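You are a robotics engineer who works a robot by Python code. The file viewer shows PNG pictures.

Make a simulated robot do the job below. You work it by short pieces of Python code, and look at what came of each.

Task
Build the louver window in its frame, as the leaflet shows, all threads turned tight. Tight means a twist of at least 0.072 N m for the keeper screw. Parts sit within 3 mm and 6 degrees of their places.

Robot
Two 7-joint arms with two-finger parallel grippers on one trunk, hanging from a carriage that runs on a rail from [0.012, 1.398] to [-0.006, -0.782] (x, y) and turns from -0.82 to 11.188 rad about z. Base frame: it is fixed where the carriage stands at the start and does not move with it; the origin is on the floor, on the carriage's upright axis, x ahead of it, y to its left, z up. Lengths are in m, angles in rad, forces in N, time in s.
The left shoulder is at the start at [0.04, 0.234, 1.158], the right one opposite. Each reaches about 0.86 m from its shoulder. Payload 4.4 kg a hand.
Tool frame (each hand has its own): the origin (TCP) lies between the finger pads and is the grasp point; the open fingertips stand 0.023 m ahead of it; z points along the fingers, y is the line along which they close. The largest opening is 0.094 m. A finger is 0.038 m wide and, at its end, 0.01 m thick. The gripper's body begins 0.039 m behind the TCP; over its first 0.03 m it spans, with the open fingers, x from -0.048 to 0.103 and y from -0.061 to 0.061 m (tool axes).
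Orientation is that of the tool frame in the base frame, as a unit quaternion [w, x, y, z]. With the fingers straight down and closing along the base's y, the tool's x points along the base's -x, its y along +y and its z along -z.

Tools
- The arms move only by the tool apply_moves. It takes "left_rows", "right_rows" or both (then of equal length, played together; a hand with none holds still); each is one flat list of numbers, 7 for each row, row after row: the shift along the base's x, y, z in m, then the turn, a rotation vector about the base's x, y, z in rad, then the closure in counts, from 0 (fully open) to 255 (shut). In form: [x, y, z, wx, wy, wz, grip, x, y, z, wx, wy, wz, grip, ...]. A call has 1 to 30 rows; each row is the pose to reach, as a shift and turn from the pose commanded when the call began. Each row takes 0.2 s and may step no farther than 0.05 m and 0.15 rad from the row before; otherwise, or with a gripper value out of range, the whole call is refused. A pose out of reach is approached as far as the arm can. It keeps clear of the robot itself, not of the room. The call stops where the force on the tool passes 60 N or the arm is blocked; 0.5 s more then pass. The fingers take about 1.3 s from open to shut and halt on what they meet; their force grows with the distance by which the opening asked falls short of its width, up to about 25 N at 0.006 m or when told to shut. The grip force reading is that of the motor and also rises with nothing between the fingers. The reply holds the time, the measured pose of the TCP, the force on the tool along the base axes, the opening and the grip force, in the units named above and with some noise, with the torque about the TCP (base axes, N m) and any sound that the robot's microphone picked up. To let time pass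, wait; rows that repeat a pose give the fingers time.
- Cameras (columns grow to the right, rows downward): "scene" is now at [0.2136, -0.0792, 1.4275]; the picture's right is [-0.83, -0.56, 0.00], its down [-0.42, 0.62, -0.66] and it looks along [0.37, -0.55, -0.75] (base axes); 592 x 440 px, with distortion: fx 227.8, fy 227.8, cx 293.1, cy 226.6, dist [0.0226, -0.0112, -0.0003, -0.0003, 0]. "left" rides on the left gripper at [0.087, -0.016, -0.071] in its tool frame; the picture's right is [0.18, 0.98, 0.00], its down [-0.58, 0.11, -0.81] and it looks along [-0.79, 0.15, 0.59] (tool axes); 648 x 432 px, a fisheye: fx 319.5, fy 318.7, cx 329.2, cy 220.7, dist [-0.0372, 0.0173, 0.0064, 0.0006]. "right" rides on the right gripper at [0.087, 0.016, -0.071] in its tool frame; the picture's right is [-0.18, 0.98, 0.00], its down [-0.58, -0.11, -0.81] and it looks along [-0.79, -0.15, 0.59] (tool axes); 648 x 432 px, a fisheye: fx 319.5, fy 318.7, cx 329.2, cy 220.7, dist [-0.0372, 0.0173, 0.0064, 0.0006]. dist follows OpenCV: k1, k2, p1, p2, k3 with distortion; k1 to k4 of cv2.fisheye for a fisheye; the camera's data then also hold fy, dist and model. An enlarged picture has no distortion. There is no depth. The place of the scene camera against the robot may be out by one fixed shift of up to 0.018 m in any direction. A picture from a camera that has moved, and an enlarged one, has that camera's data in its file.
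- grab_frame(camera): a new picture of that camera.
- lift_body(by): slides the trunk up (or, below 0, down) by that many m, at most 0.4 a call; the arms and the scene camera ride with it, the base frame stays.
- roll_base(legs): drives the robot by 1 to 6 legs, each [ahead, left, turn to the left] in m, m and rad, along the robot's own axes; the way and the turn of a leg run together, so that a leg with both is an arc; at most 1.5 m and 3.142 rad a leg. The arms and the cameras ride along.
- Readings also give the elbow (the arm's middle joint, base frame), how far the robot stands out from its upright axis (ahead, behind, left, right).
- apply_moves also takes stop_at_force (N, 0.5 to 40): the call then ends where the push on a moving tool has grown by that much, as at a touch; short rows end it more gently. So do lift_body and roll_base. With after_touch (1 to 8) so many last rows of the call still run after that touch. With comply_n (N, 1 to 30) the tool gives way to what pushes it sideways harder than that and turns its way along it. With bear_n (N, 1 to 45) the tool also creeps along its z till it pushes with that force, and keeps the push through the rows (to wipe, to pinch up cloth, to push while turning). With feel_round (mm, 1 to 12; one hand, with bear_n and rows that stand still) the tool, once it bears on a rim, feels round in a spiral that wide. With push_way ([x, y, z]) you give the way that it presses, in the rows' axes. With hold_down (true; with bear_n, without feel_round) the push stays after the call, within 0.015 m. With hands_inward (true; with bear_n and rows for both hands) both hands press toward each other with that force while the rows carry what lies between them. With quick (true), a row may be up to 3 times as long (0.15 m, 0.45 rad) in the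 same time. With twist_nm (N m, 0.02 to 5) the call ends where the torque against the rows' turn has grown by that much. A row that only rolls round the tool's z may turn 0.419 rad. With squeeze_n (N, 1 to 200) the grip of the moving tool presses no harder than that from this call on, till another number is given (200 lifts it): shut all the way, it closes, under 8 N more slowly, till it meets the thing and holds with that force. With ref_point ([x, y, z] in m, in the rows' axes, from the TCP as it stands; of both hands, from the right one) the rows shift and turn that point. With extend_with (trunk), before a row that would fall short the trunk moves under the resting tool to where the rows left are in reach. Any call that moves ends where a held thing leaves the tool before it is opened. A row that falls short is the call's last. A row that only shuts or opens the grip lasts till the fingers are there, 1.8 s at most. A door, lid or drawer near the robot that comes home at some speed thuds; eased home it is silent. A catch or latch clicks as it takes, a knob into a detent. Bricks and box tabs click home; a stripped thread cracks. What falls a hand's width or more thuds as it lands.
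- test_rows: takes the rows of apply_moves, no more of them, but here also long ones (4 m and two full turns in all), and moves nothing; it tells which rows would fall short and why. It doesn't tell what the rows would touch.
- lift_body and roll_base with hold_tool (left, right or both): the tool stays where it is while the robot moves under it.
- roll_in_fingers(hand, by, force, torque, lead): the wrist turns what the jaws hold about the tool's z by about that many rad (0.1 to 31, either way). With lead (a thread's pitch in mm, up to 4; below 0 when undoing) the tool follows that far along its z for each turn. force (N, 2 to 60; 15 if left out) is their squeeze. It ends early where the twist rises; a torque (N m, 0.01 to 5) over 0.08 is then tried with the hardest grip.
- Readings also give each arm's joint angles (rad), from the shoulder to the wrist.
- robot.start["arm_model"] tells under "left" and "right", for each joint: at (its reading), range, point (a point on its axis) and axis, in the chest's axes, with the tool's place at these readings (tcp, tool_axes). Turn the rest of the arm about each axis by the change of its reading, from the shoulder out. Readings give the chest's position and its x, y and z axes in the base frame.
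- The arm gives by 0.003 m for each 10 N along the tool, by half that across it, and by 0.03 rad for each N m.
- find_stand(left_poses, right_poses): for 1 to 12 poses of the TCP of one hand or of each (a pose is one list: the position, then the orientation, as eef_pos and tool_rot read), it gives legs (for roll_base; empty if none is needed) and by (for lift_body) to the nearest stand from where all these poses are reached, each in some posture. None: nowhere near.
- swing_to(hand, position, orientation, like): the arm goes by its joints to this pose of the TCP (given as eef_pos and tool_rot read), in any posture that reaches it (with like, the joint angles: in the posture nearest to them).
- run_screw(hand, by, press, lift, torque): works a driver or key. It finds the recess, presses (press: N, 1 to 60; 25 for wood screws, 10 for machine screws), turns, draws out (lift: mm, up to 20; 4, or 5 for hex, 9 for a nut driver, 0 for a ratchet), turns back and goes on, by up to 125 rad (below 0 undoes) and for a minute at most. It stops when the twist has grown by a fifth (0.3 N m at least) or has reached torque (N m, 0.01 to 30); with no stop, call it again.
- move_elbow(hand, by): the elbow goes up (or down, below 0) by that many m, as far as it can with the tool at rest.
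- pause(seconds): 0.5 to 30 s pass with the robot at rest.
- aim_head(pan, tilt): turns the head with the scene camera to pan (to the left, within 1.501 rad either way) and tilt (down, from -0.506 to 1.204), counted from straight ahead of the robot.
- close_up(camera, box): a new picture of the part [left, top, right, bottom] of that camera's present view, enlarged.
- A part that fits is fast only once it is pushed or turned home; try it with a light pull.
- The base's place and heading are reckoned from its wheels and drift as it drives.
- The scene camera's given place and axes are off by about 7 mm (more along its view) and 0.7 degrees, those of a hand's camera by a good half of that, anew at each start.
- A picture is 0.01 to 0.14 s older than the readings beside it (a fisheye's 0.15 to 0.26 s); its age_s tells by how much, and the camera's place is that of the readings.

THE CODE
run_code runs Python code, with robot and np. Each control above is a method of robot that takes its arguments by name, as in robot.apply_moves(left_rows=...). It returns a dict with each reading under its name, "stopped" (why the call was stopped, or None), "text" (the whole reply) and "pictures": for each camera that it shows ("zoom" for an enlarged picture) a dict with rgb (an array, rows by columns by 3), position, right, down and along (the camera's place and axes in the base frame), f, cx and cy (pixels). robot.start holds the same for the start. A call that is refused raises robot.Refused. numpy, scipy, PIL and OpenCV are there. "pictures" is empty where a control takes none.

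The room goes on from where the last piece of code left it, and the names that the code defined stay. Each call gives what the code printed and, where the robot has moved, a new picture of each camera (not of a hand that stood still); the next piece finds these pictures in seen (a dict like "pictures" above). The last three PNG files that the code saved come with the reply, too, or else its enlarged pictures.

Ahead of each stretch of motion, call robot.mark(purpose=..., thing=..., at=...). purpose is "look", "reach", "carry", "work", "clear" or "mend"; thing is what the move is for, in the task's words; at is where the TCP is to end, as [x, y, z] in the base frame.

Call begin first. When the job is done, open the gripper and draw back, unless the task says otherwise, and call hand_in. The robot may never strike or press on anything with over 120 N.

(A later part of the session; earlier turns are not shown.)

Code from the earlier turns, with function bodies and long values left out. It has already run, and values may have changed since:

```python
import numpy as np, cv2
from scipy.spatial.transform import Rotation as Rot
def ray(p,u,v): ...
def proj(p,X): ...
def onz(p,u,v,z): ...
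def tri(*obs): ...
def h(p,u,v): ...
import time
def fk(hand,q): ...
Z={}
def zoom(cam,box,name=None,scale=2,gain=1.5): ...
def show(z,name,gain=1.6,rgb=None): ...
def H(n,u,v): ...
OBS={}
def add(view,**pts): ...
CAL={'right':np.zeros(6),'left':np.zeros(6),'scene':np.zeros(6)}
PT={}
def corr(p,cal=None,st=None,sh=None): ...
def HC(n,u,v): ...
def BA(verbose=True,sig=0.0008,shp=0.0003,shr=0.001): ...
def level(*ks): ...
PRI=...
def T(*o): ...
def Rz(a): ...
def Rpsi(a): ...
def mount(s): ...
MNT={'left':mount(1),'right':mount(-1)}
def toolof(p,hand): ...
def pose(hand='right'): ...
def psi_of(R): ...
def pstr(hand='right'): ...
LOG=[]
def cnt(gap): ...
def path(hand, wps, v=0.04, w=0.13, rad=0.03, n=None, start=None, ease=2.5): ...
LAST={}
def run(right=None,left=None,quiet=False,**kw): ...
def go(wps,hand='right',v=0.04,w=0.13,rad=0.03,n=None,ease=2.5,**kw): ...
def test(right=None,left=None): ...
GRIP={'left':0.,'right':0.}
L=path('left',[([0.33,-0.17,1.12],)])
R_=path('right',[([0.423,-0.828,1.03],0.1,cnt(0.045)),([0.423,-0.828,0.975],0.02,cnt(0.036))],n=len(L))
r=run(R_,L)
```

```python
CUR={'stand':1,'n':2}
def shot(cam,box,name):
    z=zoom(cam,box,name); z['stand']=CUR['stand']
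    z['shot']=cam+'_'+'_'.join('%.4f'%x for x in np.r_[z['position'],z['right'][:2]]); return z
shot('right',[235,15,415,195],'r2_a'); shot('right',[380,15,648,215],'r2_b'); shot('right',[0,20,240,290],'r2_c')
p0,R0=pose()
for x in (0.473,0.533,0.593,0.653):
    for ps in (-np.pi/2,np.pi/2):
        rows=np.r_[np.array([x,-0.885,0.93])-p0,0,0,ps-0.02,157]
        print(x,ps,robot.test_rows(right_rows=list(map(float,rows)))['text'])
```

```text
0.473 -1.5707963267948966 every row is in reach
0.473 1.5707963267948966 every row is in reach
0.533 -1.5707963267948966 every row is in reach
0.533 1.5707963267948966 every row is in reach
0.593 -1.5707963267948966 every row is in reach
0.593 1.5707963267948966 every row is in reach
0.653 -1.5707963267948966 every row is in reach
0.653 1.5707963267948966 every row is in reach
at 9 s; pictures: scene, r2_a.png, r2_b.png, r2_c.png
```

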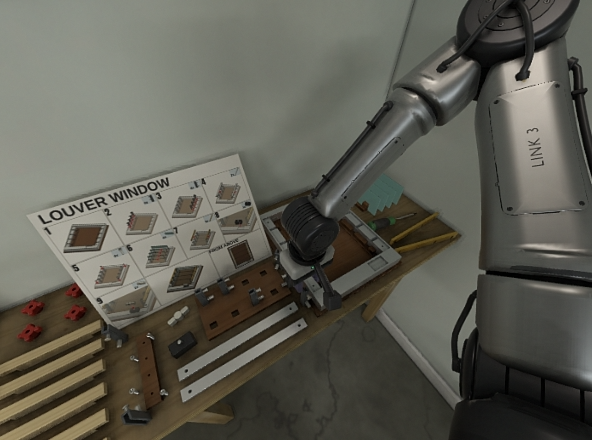

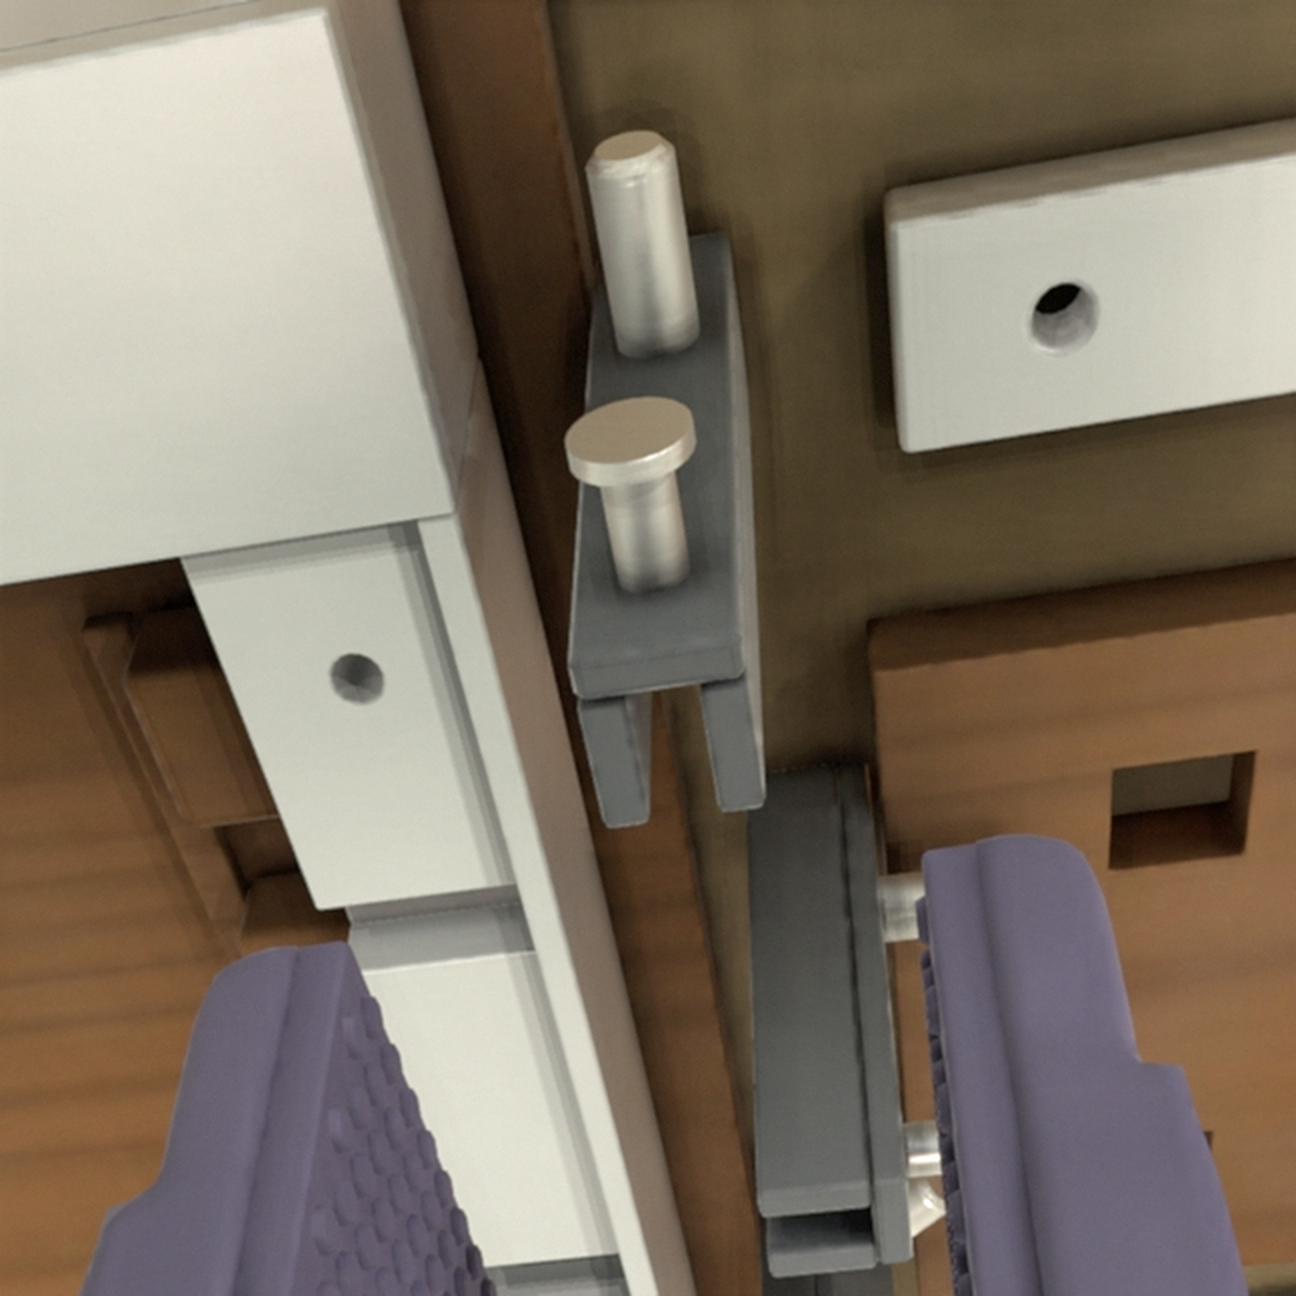

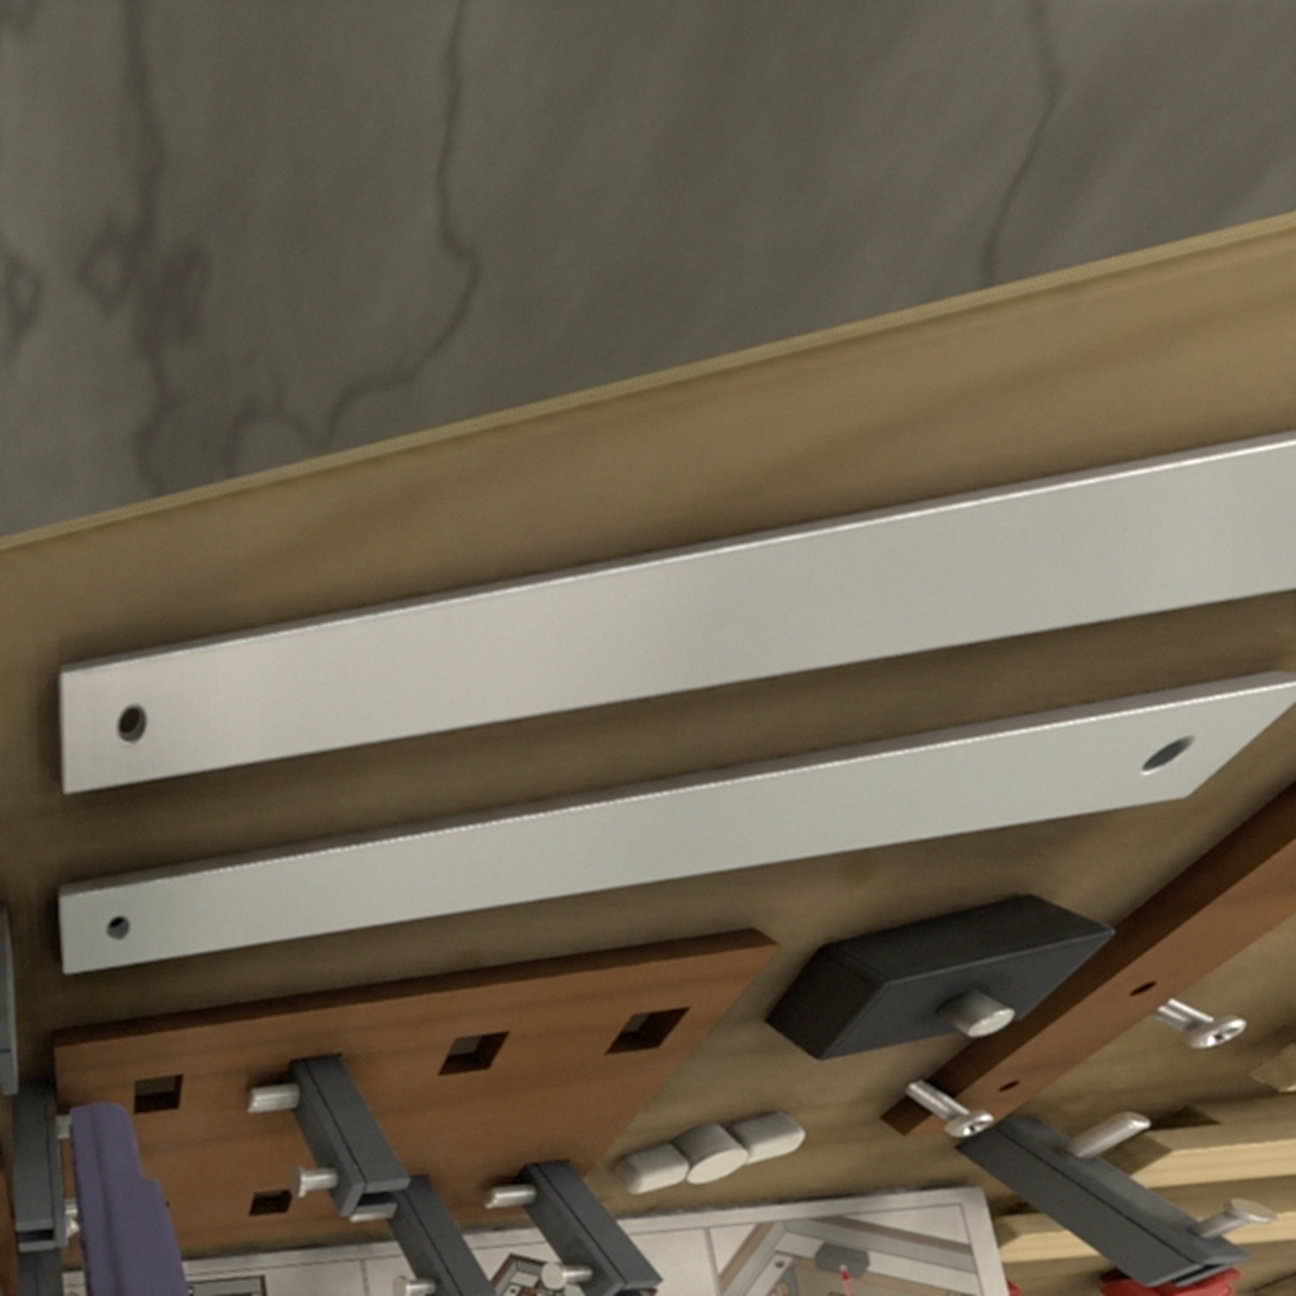

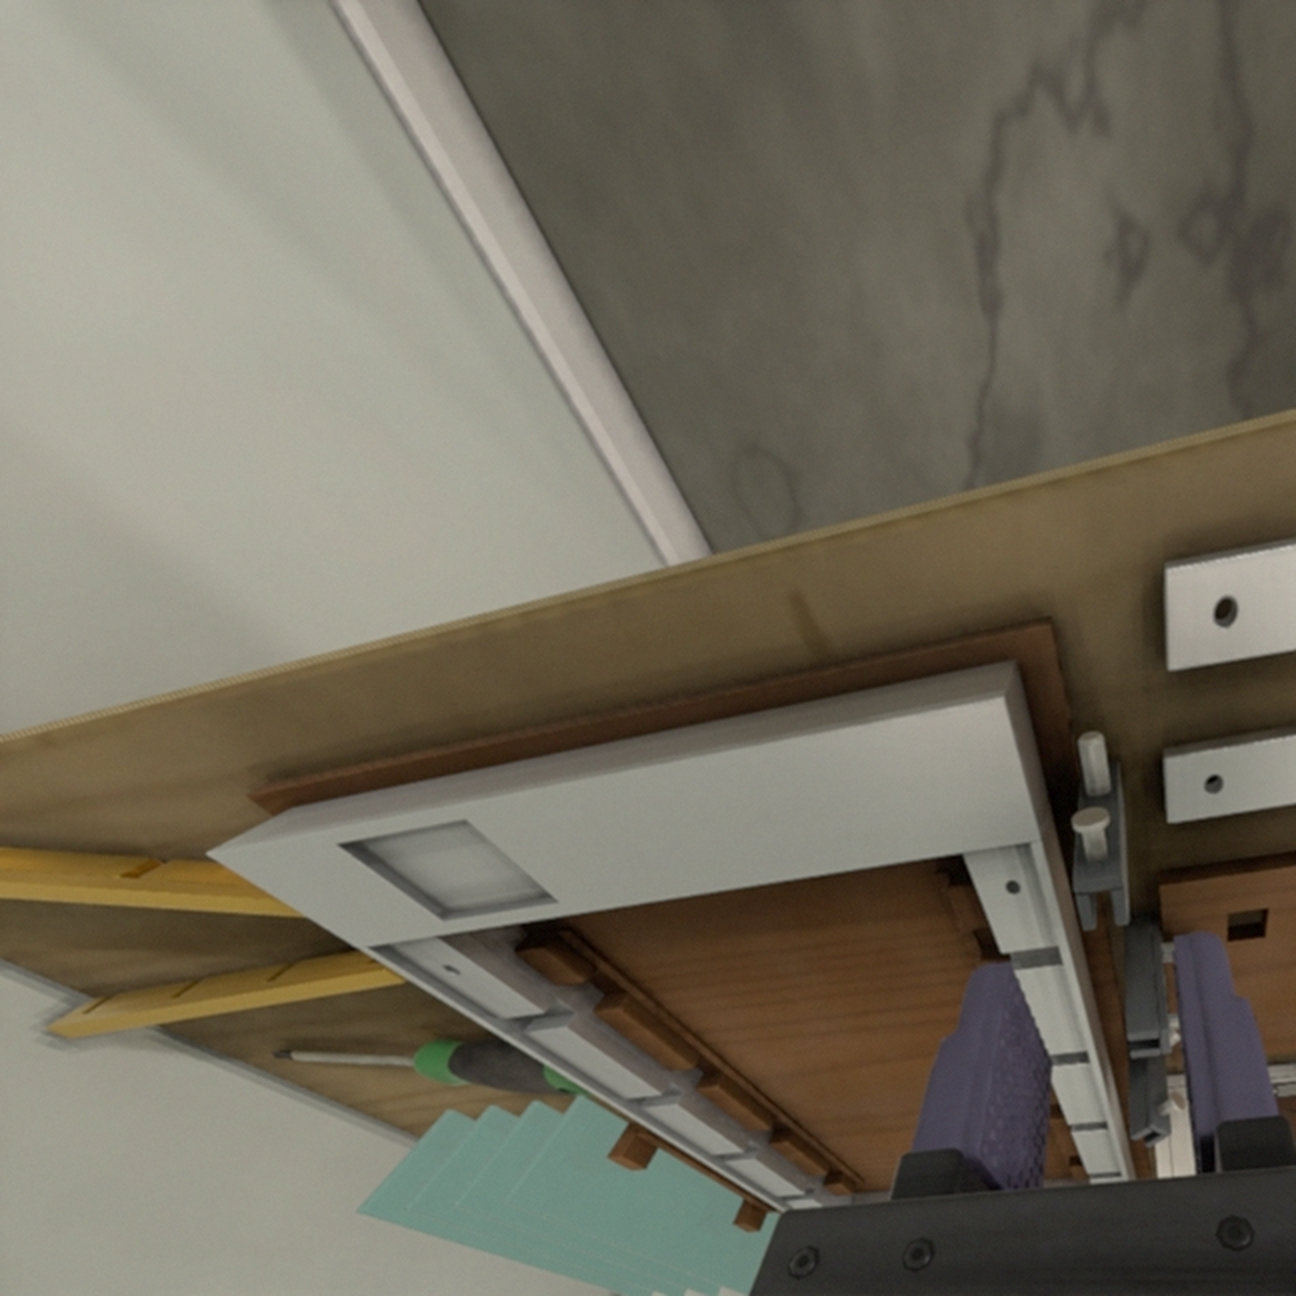

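```python
add('r2_a',HLn=(357,678),SAr=(1065,316),FrNL=(328,11),Rnr=(876,669),N4nr=(1113,769),N4nl=(1256,750),N4fl=(1246,854),N4fr=(1109,870),JLo=(456,514),JLi=(418,521),
    L1ni=(315,909),L1no=None,C1head=(630,430),C1pin=(629,144))
del OBS[('r2_a','L1no')]
add('r2_b',SBr=(131,723),SAr=(118,927),SAl=(1167,756),N2nr=(457,1037),N2nl=(510,1031),N2fl=(489,1069),N2fr=(438,1075),N1nr=(640,1014),N1nl=(688,1008),N1fl=(657,1046),N1fr=(606,1053),K2=(1142,990),K1=(1009,1086),stud=(991,1020),Sc1=(970,1126),Sc2=(1219,1034),Rnl=(779,945))
add('r2_c',FrNR=(207,854),Pnr=(338,843),Pnl=(466,820),Pfl=(557,901),Pfr=(441,920),HRn=(451,969),HLn=(1013,887),SBr=(1225,611),SAr=(1213,783))
add('r1_c',FrNL=(492,118),SBr=(803,193),SAr=(592,525),HLn=(185,536),JLo=(335,449),JLi=(303,439),L1ni=(40,694),N2nr=(919,978),N2nl=(986,997),N2fl=(933,1059),N2fr=(866,1042),N1nr=(1135,1040),N1nl=(1195,1058),N1fl=(1134,1117),N1fr=(1073,1100),C1head=(554,431),C1pin=(495,291))
add('r1_n',HLn=(865,256),JLo=(1137,103),JLi=(1073,85),L1ni=(603,537),L1fi=(567,644),L1fo=(792,708),L2ni=(371,1144),L2fi=(341,1223),L2fo=(540,1268))
add('r2_a',L1fo=(535,952))
add('s1_j',HLn=(843,755),L1ni=(822,632),L1fi=(799,600),L2ni=(672,425),L2fi=(650,397),L3ni=(535,240),L3fi=(517,215),L4ni=(415,74),L4fi=(398,52))
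add('r1_jamb',L3ni=(395,993),L3fi=(386,1018),L4ni=(330,1157),L4fi=(323,1177))
add('s1_clips',C1head=(1051,450),C1pin=(1049,521))
FING=[('r2_a',(346,942),-1,0.036),('r2_a',(923,852),1,0.036),('r1_c',(437,1114),1,0.094),('r1_far',(1065,1171),-1,0.094)]
FP=np.array([0.017,0,0.023])
def fingres(cal,fp):
    out=[]
    for v,uv,s,g in FING:
        p=Z[v]; R=np.array([p['right'],p['down'],p['along']],float); d=np.linalg.solve(R.T,ray(*H(v,*uv))[1]); d/=np.linalg.norm(d)
        o=MNT['right'][0]+MNT['right'][1]@cal[:3]; Rc=MNT['right'][1]@Rot.from_rotvec(cal[3:]).as_matrix()
        X=np.array([fp[0],s*(g/2+fp[1]),fp[2]]); e=Rc.T@(X-o); out.append(e/np.linalg.norm(e)-d)
    return np.r_[np.concatenate(out)/0.0015,(fp-[0.017,0,0.023])/[.003,.001,.0007]]
def fingprior(P,x):
    fp=np.array([0.017,0,0.023])
    for _ in range(2):
        r0=fingres(x[:6],fp); J=np.array([(fingres(x[:6],fp+1e-5*e)-r0)/1e-5 for e in np.eye(3)]).T; fp=fp-np.linalg.lstsq(J,r0,rcond=None)[0]
    FP[:]=fp; return fingres(x[:6],fp)
t=time.time(); sd=BA(); print(time.time()-t); print(fingprior(None,CAL['right']),FP)
PRI.append(fingprior)
sd=BA(); print(fingprior(None,CAL['right']),FP)
for k in PT:
    if k[0] in 'HLJCS' or k[:2]=='Fr': print(k,PT[k],sd[k]*1000)
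```

```text
right [ -0.5056   1.9701   1.2773 -13.8305  -1.3783  -0.8438] +- [1.5205 2.0906 1.7389 2.2979 2.9726 2.2916]
left [-2.0703 -0.8843 -1.1893 -4.6272  3.6652  6.7643] +- [1.7345 2.0874 1.8825 3.4015 3.4829 3.03  ]
scene [ 4.3135 -1.0014 23.9144 -0.9128  7.6681  7.3974] +- [2.1437 1.9555 2.4438 1.5619 3.3124 3.0394]
{0: array([ 3.4923, -4.8546, -0.3093])}
left1 [-0.0196 -0.0087 -0.0117 -0.1201  0.0975  0.1642]
right0 [-0.1724  0.066  -0.1428 -0.6474 -0.8215 -0.5029]
right1 [ 0.2326  0.1292  0.1303  0.1834  1.2095 -0.0351]
right_0.3356_-0.8134_1.0480_0.1645_0.9864 [-0.0565 -0.1809  0.0241  0.1823 -0.3171  0.5157]
scene0 [-0.1761  0.0823  0.0042 -0.7593 -1.4263  0.1409]
scene1 [ 0.1791 -0.083   0.0064  0.7516  1.5236 -0.0916]
l1_a rms 0.10 {}
l1_b rms 0.13 {}
l1_c rms 0.17 {}
r0_a rms 0.27 {'N1nr': 0.65}
r0_b rms 0.57 {'HRn': 1.17, 'FrNL': 0.79}
r1_c rms 0.30 {'JLi': 0.69}
r1_far rms 0.24 {}
r1_jamb rms 0.23 {'N4nr': 0.65}
r1_n rms 0.23 {}
r2_a rms 0.18 {}
r2_b rms 0.31 {'N1nr': 0.65}
r2_c rms 0.23 {}
s0_a rms 0.28 {}
s0_b rms 0.28 {}
s1_clips rms 0.50 {'N1nr': 0.82, 'C1head': 0.62, 'C1pin': 1.7}
s1_frame rms 0.41 {'Pfl': 0.64, 'Pnr': 0.84}
s1_j rms 0.48 {'L1ni': 0.67, 'L1fi': 0.69, 'L2fi': 0.69}
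s1_scr rms 0.52 {'Sc1': 1.02, 'Sc2': 0.7, 'Sc3': 0.92, 'N1nr': 0.89}
6.1220808029174805
[10.093  -1.8343  1.2683  2.1601  0.0139 -0.2895  9.8261 -0.607  -4.2756
  2.7063 -1.7856  0.6779 -0.1208 -0.9497 -6.515 ] [ 0.0166 -0.0009  0.0184]
right [  1.4035   0.9746   0.3768 -15.0977  -2.5328   0.4805] +- [0.3874 1.0865 1.2096 2.1554 2.1179 1.5025]
left [-0.1953 -0.3182 -0.6112 -5.1647  2.6505  8.1488] +- [1.3267 1.2751 1.2717 3.3821 2.8574 2.5541]
scene [ 3.2351  0.4376 22.192  -0.6048  8.0738  9.2873] +- [1.6598 1.1459 1.7563 1.5375 2.8499 2.1718]
{0: array([ 3.5218, -3.9777, -0.3914])}
left1 [-0.002  -0.0032 -0.0061 -0.1321  0.0719  0.1881]
right0 [-0.1657  0.0951 -0.1566 -0.7346 -0.8738 -0.5359]
right1 [ 0.2642  0.2172  0.2511 -0.0314  1.0687 -0.0548]
right_0.3356_-0.8134_1.0480_0.1645_0.9864 [-0.1644 -0.2908 -0.0422  0.4102 -0.4255  0.5641]
scene0 [-0.1669  0.0837  0.0037 -0.8203 -1.3674  0.1196]
scene1 [ 0.1691 -0.0834  0.0065  0.815   1.4652 -0.0593]
l1_a rms 0.10 {}
l1_b rms 0.13 {}
l1_c rms 0.17 {}
r0_a rms 0.26 {'N1nr': 0.65}
r0_b rms 0.56 {'HRn': 1.16, 'FrNL': 0.8}
r1_c rms 0.30 {'JLi': 0.7}
r1_far rms 0.24 {}
r1_jamb rms 0.23 {'N4nr': 0.64}
r1_n rms 0.23 {}
r2_a rms 0.18 {}
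r2_b rms 0.31 {'N1nr': 0.63, 'N1fl': 0.61}
r2_c rms 0.24 {}
s0_a rms 0.28 {}
s0_b rms 0.26 {}
s1_clips rms 0.50 {'N1nr': 0.83, 'C1head': 0.64, 'C1pin': 1.7}
s1_frame rms 0.41 {'Pfl': 0.63, 'Pfr': 0.62, 'Pnr': 0.85}
s1_j rms 0.48 {'L1ni': 0.68, 'L1fi': 0.67, 'L2fi': 0.68}
s1_scr rms 0.52 {'Sc1': 1.03, 'Sc2': 0.71, 'Sc3': 0.91, 'N1nr': 0.9}
[-0.1493  0.5369  0.1207 -0.5842  0.4141  0.2131  0.6083 -0.4716 -0.4185
  0.3626 -0.6013  0.005  -0.9626  0.655  -0.0127] [0.0141 0.0007 0.023 ]
FrFR [ 0.7221 -1.1236  0.8838] [1.762  1.2078 1.1814]
FrNL [ 0.3799 -0.8465  0.8835] [1.2621 0.3882 1.1617]
FrNR [ 0.3763 -1.1182  0.8838] [1.3934 0.9708 1.1689]
HLf [ 0.6886 -0.8653  0.879 ] [1.4291 0.8371 1.1998]
HLn [ 0.4347 -0.8624  0.8789] [1.1952 0.3887 1.1654]
HRf [ 0.6856 -1.1085  0.8789] [1.629  1.1368 1.1992]
HRn [ 0.4314 -1.1044  0.8789] [1.3391 0.9476 1.1798]
Hd [ 0.5523 -0.5499  0.858 ] [1.4238 1.0871 1.3852]
SAl [ 0.428  -0.5353  0.8513] [1.4551 1.0622 1.2435]
SAr [ 0.4246 -0.7886  0.8513] [1.2435 0.4083 1.2496]
SBl [ 0.3889 -0.5324  0.8513] [1.5177 1.0848 1.2714]
SBr [ 0.3798 -0.7856  0.8512] [1.2914 0.4111 1.255 ]
Sc1 [ 0.5355 -0.4872  0.8679] [1.4699 1.2521 1.2569]
Sc2 [ 0.5061 -0.4505  0.8679] [1.5239 1.3405 1.2647]
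Sc3 [ 0.4441 -0.442   0.8679] [1.5694 1.3405 1.267 ]
Sc4 [ 0.411  -0.4912  0.8679] [1.5357 1.1871 1.2683]
C1head [ 0.4032 -0.8276  0.9052] [1.2342 0.3725 1.1988]
C1pin [ 0.399  -0.8276  0.8633] [1.2605 0.3904 1.3533]
JLi [ 0.419  -0.8514  0.8807] [1.2214 0.3939 1.2301]
JLo [ 0.4179 -0.8471  0.8835] [1.2199 0.3865 1.2167]
L1fi [ 0.4705 -0.8753  0.8798] [1.2543 0.5074 1.5516]
L1fo [ 0.4707 -0.8523  0.8802] [1.2066 0.4225 1.2481]
L1ni [ 0.4609 -0.8756  0.8799] [1.1856 0.4254 1.2029]
L2fi [ 0.5338 -0.8763  0.8798] [1.3044 0.5689 1.5652]
L2ni [ 0.524  -0.8763  0.88  ] [1.2842 0.5511 1.5295]
L3fi [ 0.5961 -0.8769  0.8807] [1.4016 0.657  1.559 ]
L3ni [ 0.5875 -0.8769  0.8805] [1.3888 0.6452 1.571 ]
L4fi [ 0.6593 -0.878   0.8804] [1.5679 0.7728 1.6056]
L4ni [ 0.6504 -0.8781  0.8805] [1.5428 0.7562 1.6022]
at 9 s; pictures: none, as the robot has not moved
```

```python
a=T(('r2_a',605,827),('r1_c',420,664)); b=T(('r2_a',765,806),('r1_c',499,688)); c=T(('r2_a',569,672),('r1_c',472,553)); d=T(('r2_a',742,650),('r1_c',562,572))
for x in (a,b,c,d): print(x)
zt=0.9158
P4=[onz(*HC('r2_a',*uv),zt) for uv in [(605,827),(765,806),(569,672),(742,650)]]; print(np.array(P4),np.mean(P4,axis=0))
print('bottom',T(('r2_a',724,232),('r1_c',440,372)))
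```

```text
(array([ 0.4296, -0.8346,  0.917 ]), array([0.19, 0.19]))
(array([ 0.4302, -0.8211,  0.916 ]), array([0.08, 0.08]))
(array([ 0.4159, -0.8348,  0.9156]), array([0.09, 0.09]))
(array([ 0.4153, -0.8212,  0.9162]), array([0.56, 0.56]))
[[ 0.4302 -0.8348  0.9158]
 [ 0.4304 -0.8211  0.9158]
 [ 0.4157 -0.8348  0.9158]
 [ 0.4161 -0.821   0.9158]] [ 0.4231 -0.8279  0.9158]
bottom (array([ 0.4145, -0.8214,  0.8426]), array([0.43, 0.43]))
at 9 s; pictures: none, as the robot has not moved
```

```python
def grip_rows(rows,g):
    last=rows[-1].copy(); last[6]=g; return np.vstack([rows,last])
robot.mark(purpose='reach',thing='blade clip',at=[0.4231,-0.8279,0.913])
rows=path('right',[([0.4231,-0.8279,0.913],0.003,cnt(0.028))],v=0.022)
r=run(np.vstack([rows,grip_rows(rows,255)[-1]])); print(r['right_joint angles'],r['right_eef_pos'])
z=shot('right',[235,15,415,195],'r3_a')
```

```text
right [ 0.4227 -0.8253  0.91  ] psi 0.0061 zaxis [-0.0025 -0.0037 -1.    ] F [0.0, -1.0, 0.1] T [0.03, -0.01, 0.02] gap 0.0135 25.1
>> None ["right joints allow a turn about the tool's z of: [1.222, -4.712]"]
[-0.777, 2.313, 0.197, 2.419, 1.393, -0.73, 1.731] [0.4209, -0.8259, 0.9103]
at 12 s; pictures: scene, right, r3_a.png
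```

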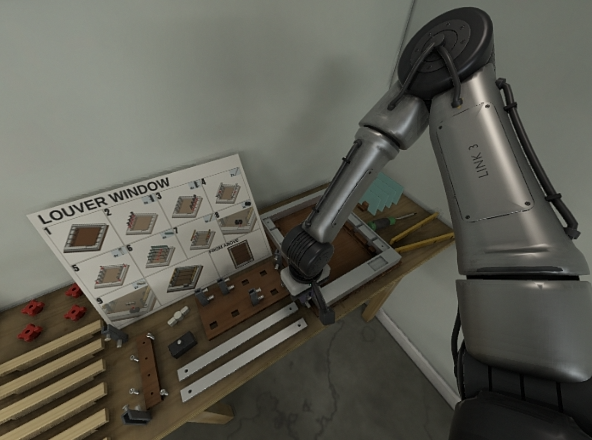

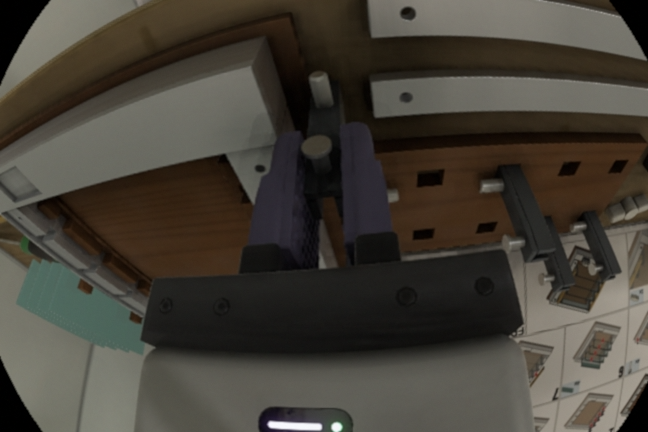

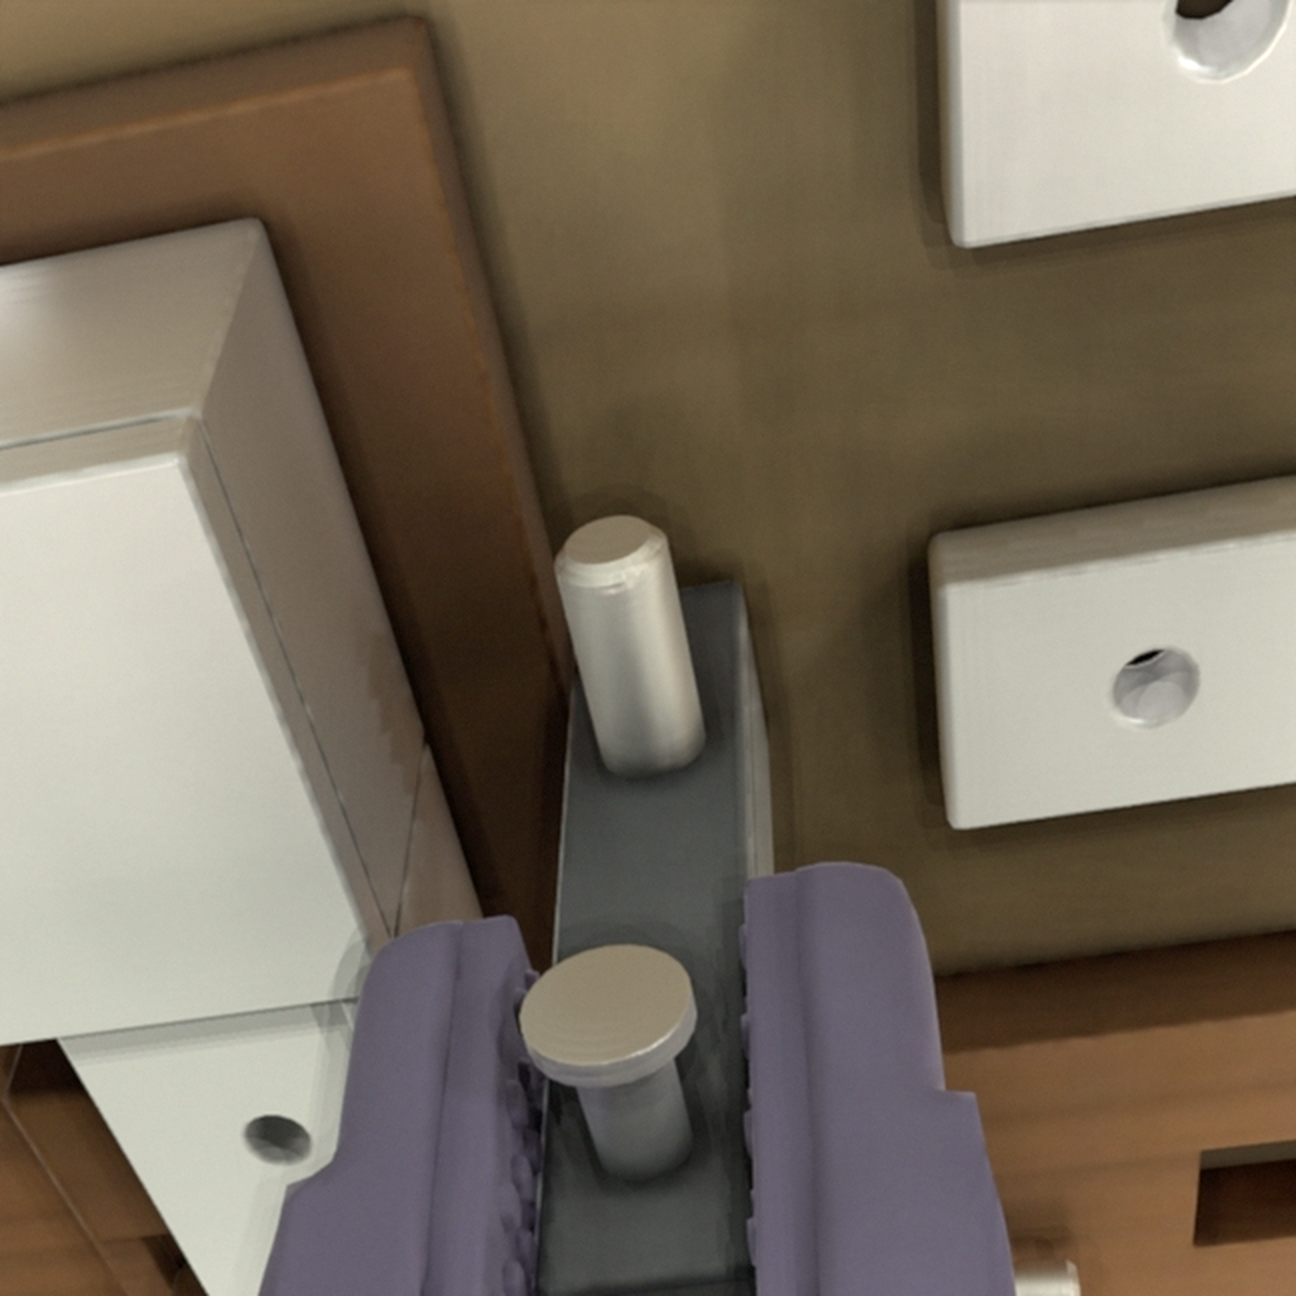

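```python
print(pstr())
p=corr(Z['r3_a'])
def pr(n,X): return (proj(corr(Z[n]),X)+.5)*Z[n]['scale']-.5
for k,uv in dict(HLn=(278,1139),SAr=(1155,687),FrNL=(183,461),C1pin=(611,540),C1head=(607,1003),N4nr=(1200,1153)).items():
    print(k,pr('r3_a',PT[k]),uv,(onz(*HC('r3_a',*uv),PT[k][2])-PT[k])*1000)
for l in LOG: print(l[0],np.array(l[1])-l[3][0],l[2],l[4])
```

```text
[ 0.4227 -0.8253  0.91  ] psi 0.0061 zaxis [-0.0025 -0.0037 -1.    ]
HLn [ 247.3669 1164.5797] (278, 1139) [-2.3028  3.4691  0.    ]
SAr [1136.0339  705.7161] (1155, 687) [-1.3734  1.4238  0.    ]
FrNL [136.6    481.7482] (183, 461) [-0.5829  2.8905  0.    ]
C1pin [574.8154 561.7512] (611, 540) [-1.0127  2.6986  0.    ]
C1head [ 561.6172 1037.0381] (607, 1003) [-1.927   2.9947  0.    ]
N4nr [1191.0547 1176.2654] (1200, 1153) [-3.1909  0.7174  0.    ]
right [-0.0017 -0.0002 -0.0012] [0.0, -0.01, 1.0, -0.001] [-0.532, 2.295, 0.178, 2.454, 1.658, -0.817, 1.529]
left [ 0.0001 -0.0005 -0.    ] [0.0, -0.215, 0.977, -0.001] [1.676, 0.956, -1.367, 1.723, 1.677, -1.847, 0.787]
right [-0.0018 -0.0006  0.0003] [-0.001, -0.003, 1.0, -0.001] [-0.777, 2.313, 0.197, 2.419, 1.393, -0.73, 1.731]
at 12 s; pictures: none, as the robot has not moved
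```

```python
for i in range(3):
    r=robot.pause(seconds=0.5); print(r['right_eef_pos'],r['right_tool_rot'],r['right_joint angles'],r['chest position'],r['robot x, y, heading'],pstr())
z=shot('right',[235,15,415,195],'r3_b')
```

```text
[0.4209, -0.8259, 0.9103] [-0.001, -0.003, 1.0, -0.001] [-0.777, 2.313, 0.197, 2.419, 1.395, -0.73, 1.731] [-0.0063, -0.6829, 1.1572] [-0.0064, -0.6837, 0.437] [ 0.4227 -0.8253  0.91  ] psi 0.0061 zaxis [-0.0026 -0.0038 -1.    ]
[0.4209, -0.8259, 0.9103] [-0.001, -0.003, 1.0, -0.001] [-0.777, 2.313, 0.197, 2.419, 1.395, -0.73, 1.731] [-0.0063, -0.6829, 1.1572] [-0.0064, -0.6837, 0.437] [ 0.4227 -0.8253  0.91  ] psi 0.0061 zaxis [-0.0026 -0.0039 -1.    ]
[0.4209, -0.8259, 0.9103] [-0.001, -0.003, 1.0, -0.001] [-0.777, 2.313, 0.197, 2.419, 1.395, -0.73, 1.731] [-0.0063, -0.6829, 1.1572] [-0.0064, -0.6837, 0.437] [ 0.4227 -0.8253  0.91  ] psi 0.0061 zaxis [-0.0026 -0.0039 -1.    ]
at 13 s; pictures: scene, r3_b.png
```

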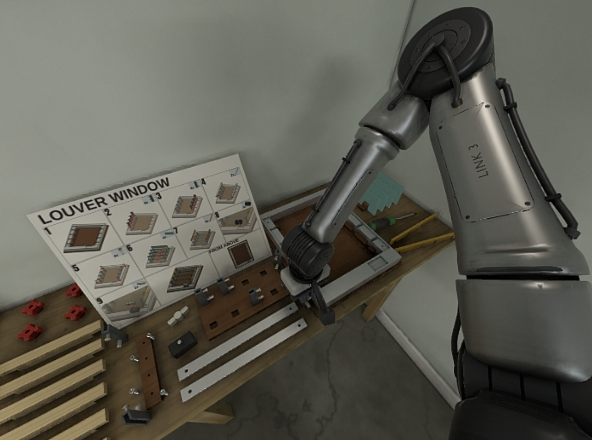

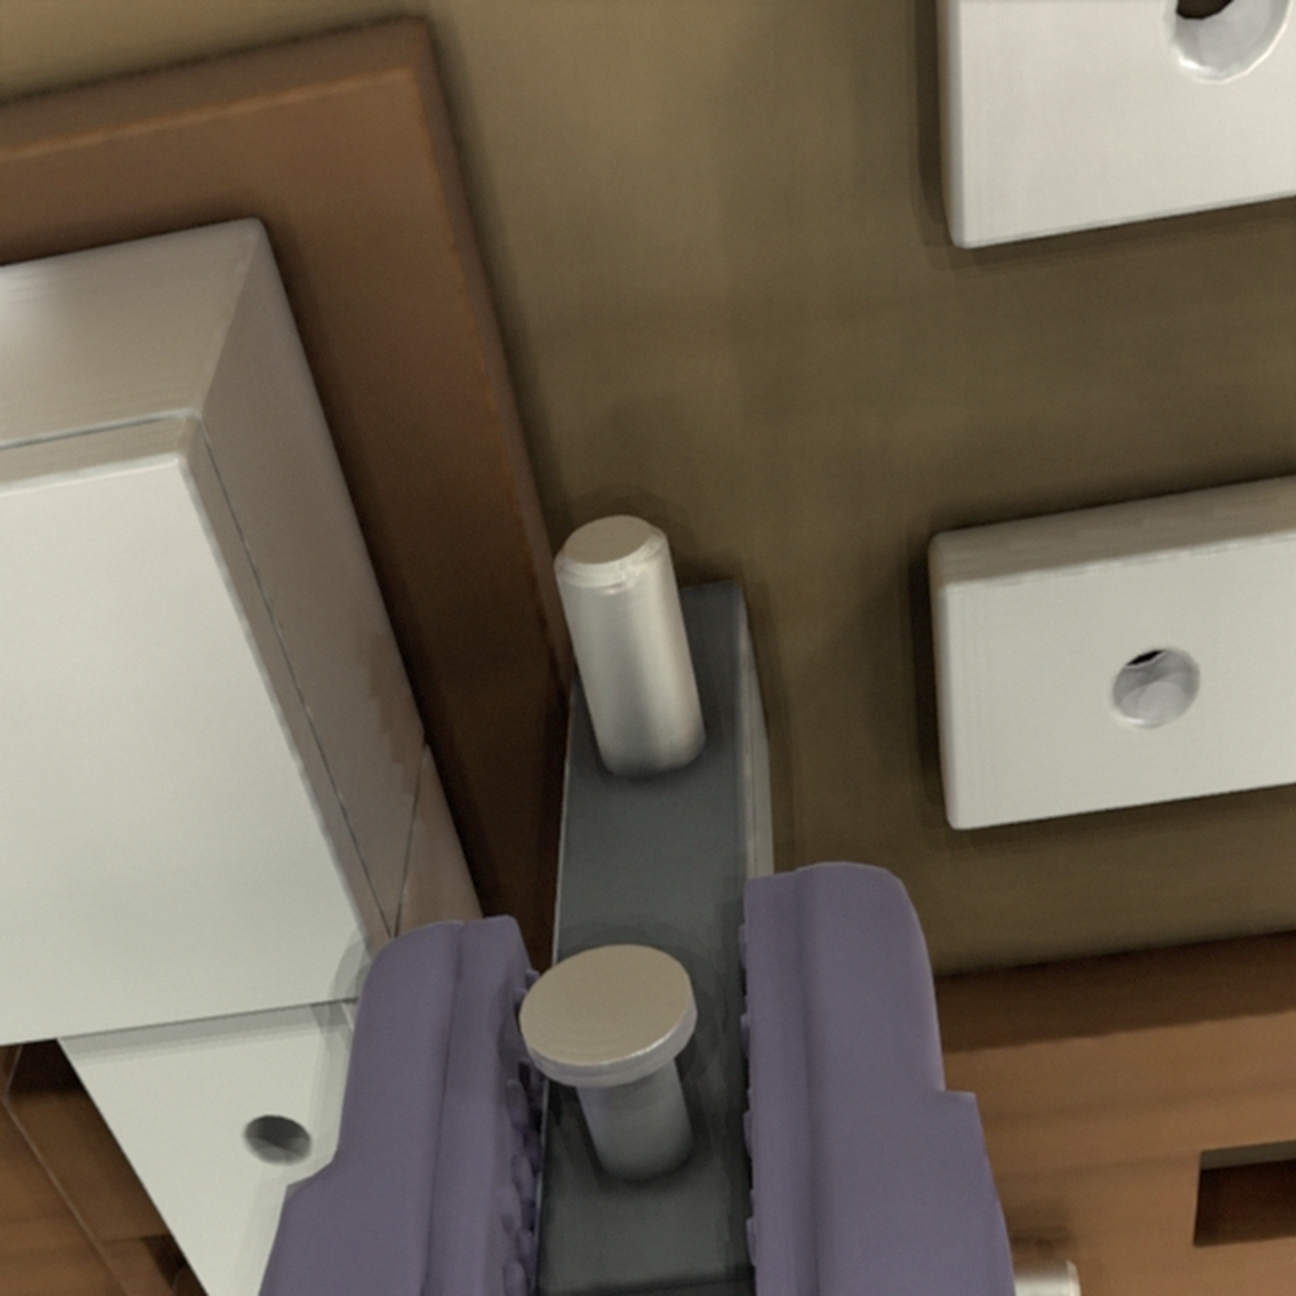

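```python
shot('right',[380,0,648,260],'r3_c'); shot('right',[0,20,290,300],'r3_d')
Z['r3_a']['shot']=Z['r3_b']['shot']=Z['r3_c']['shot']
```

```text
at 13 s; pictures: r3_c.png, r3_d.png
```

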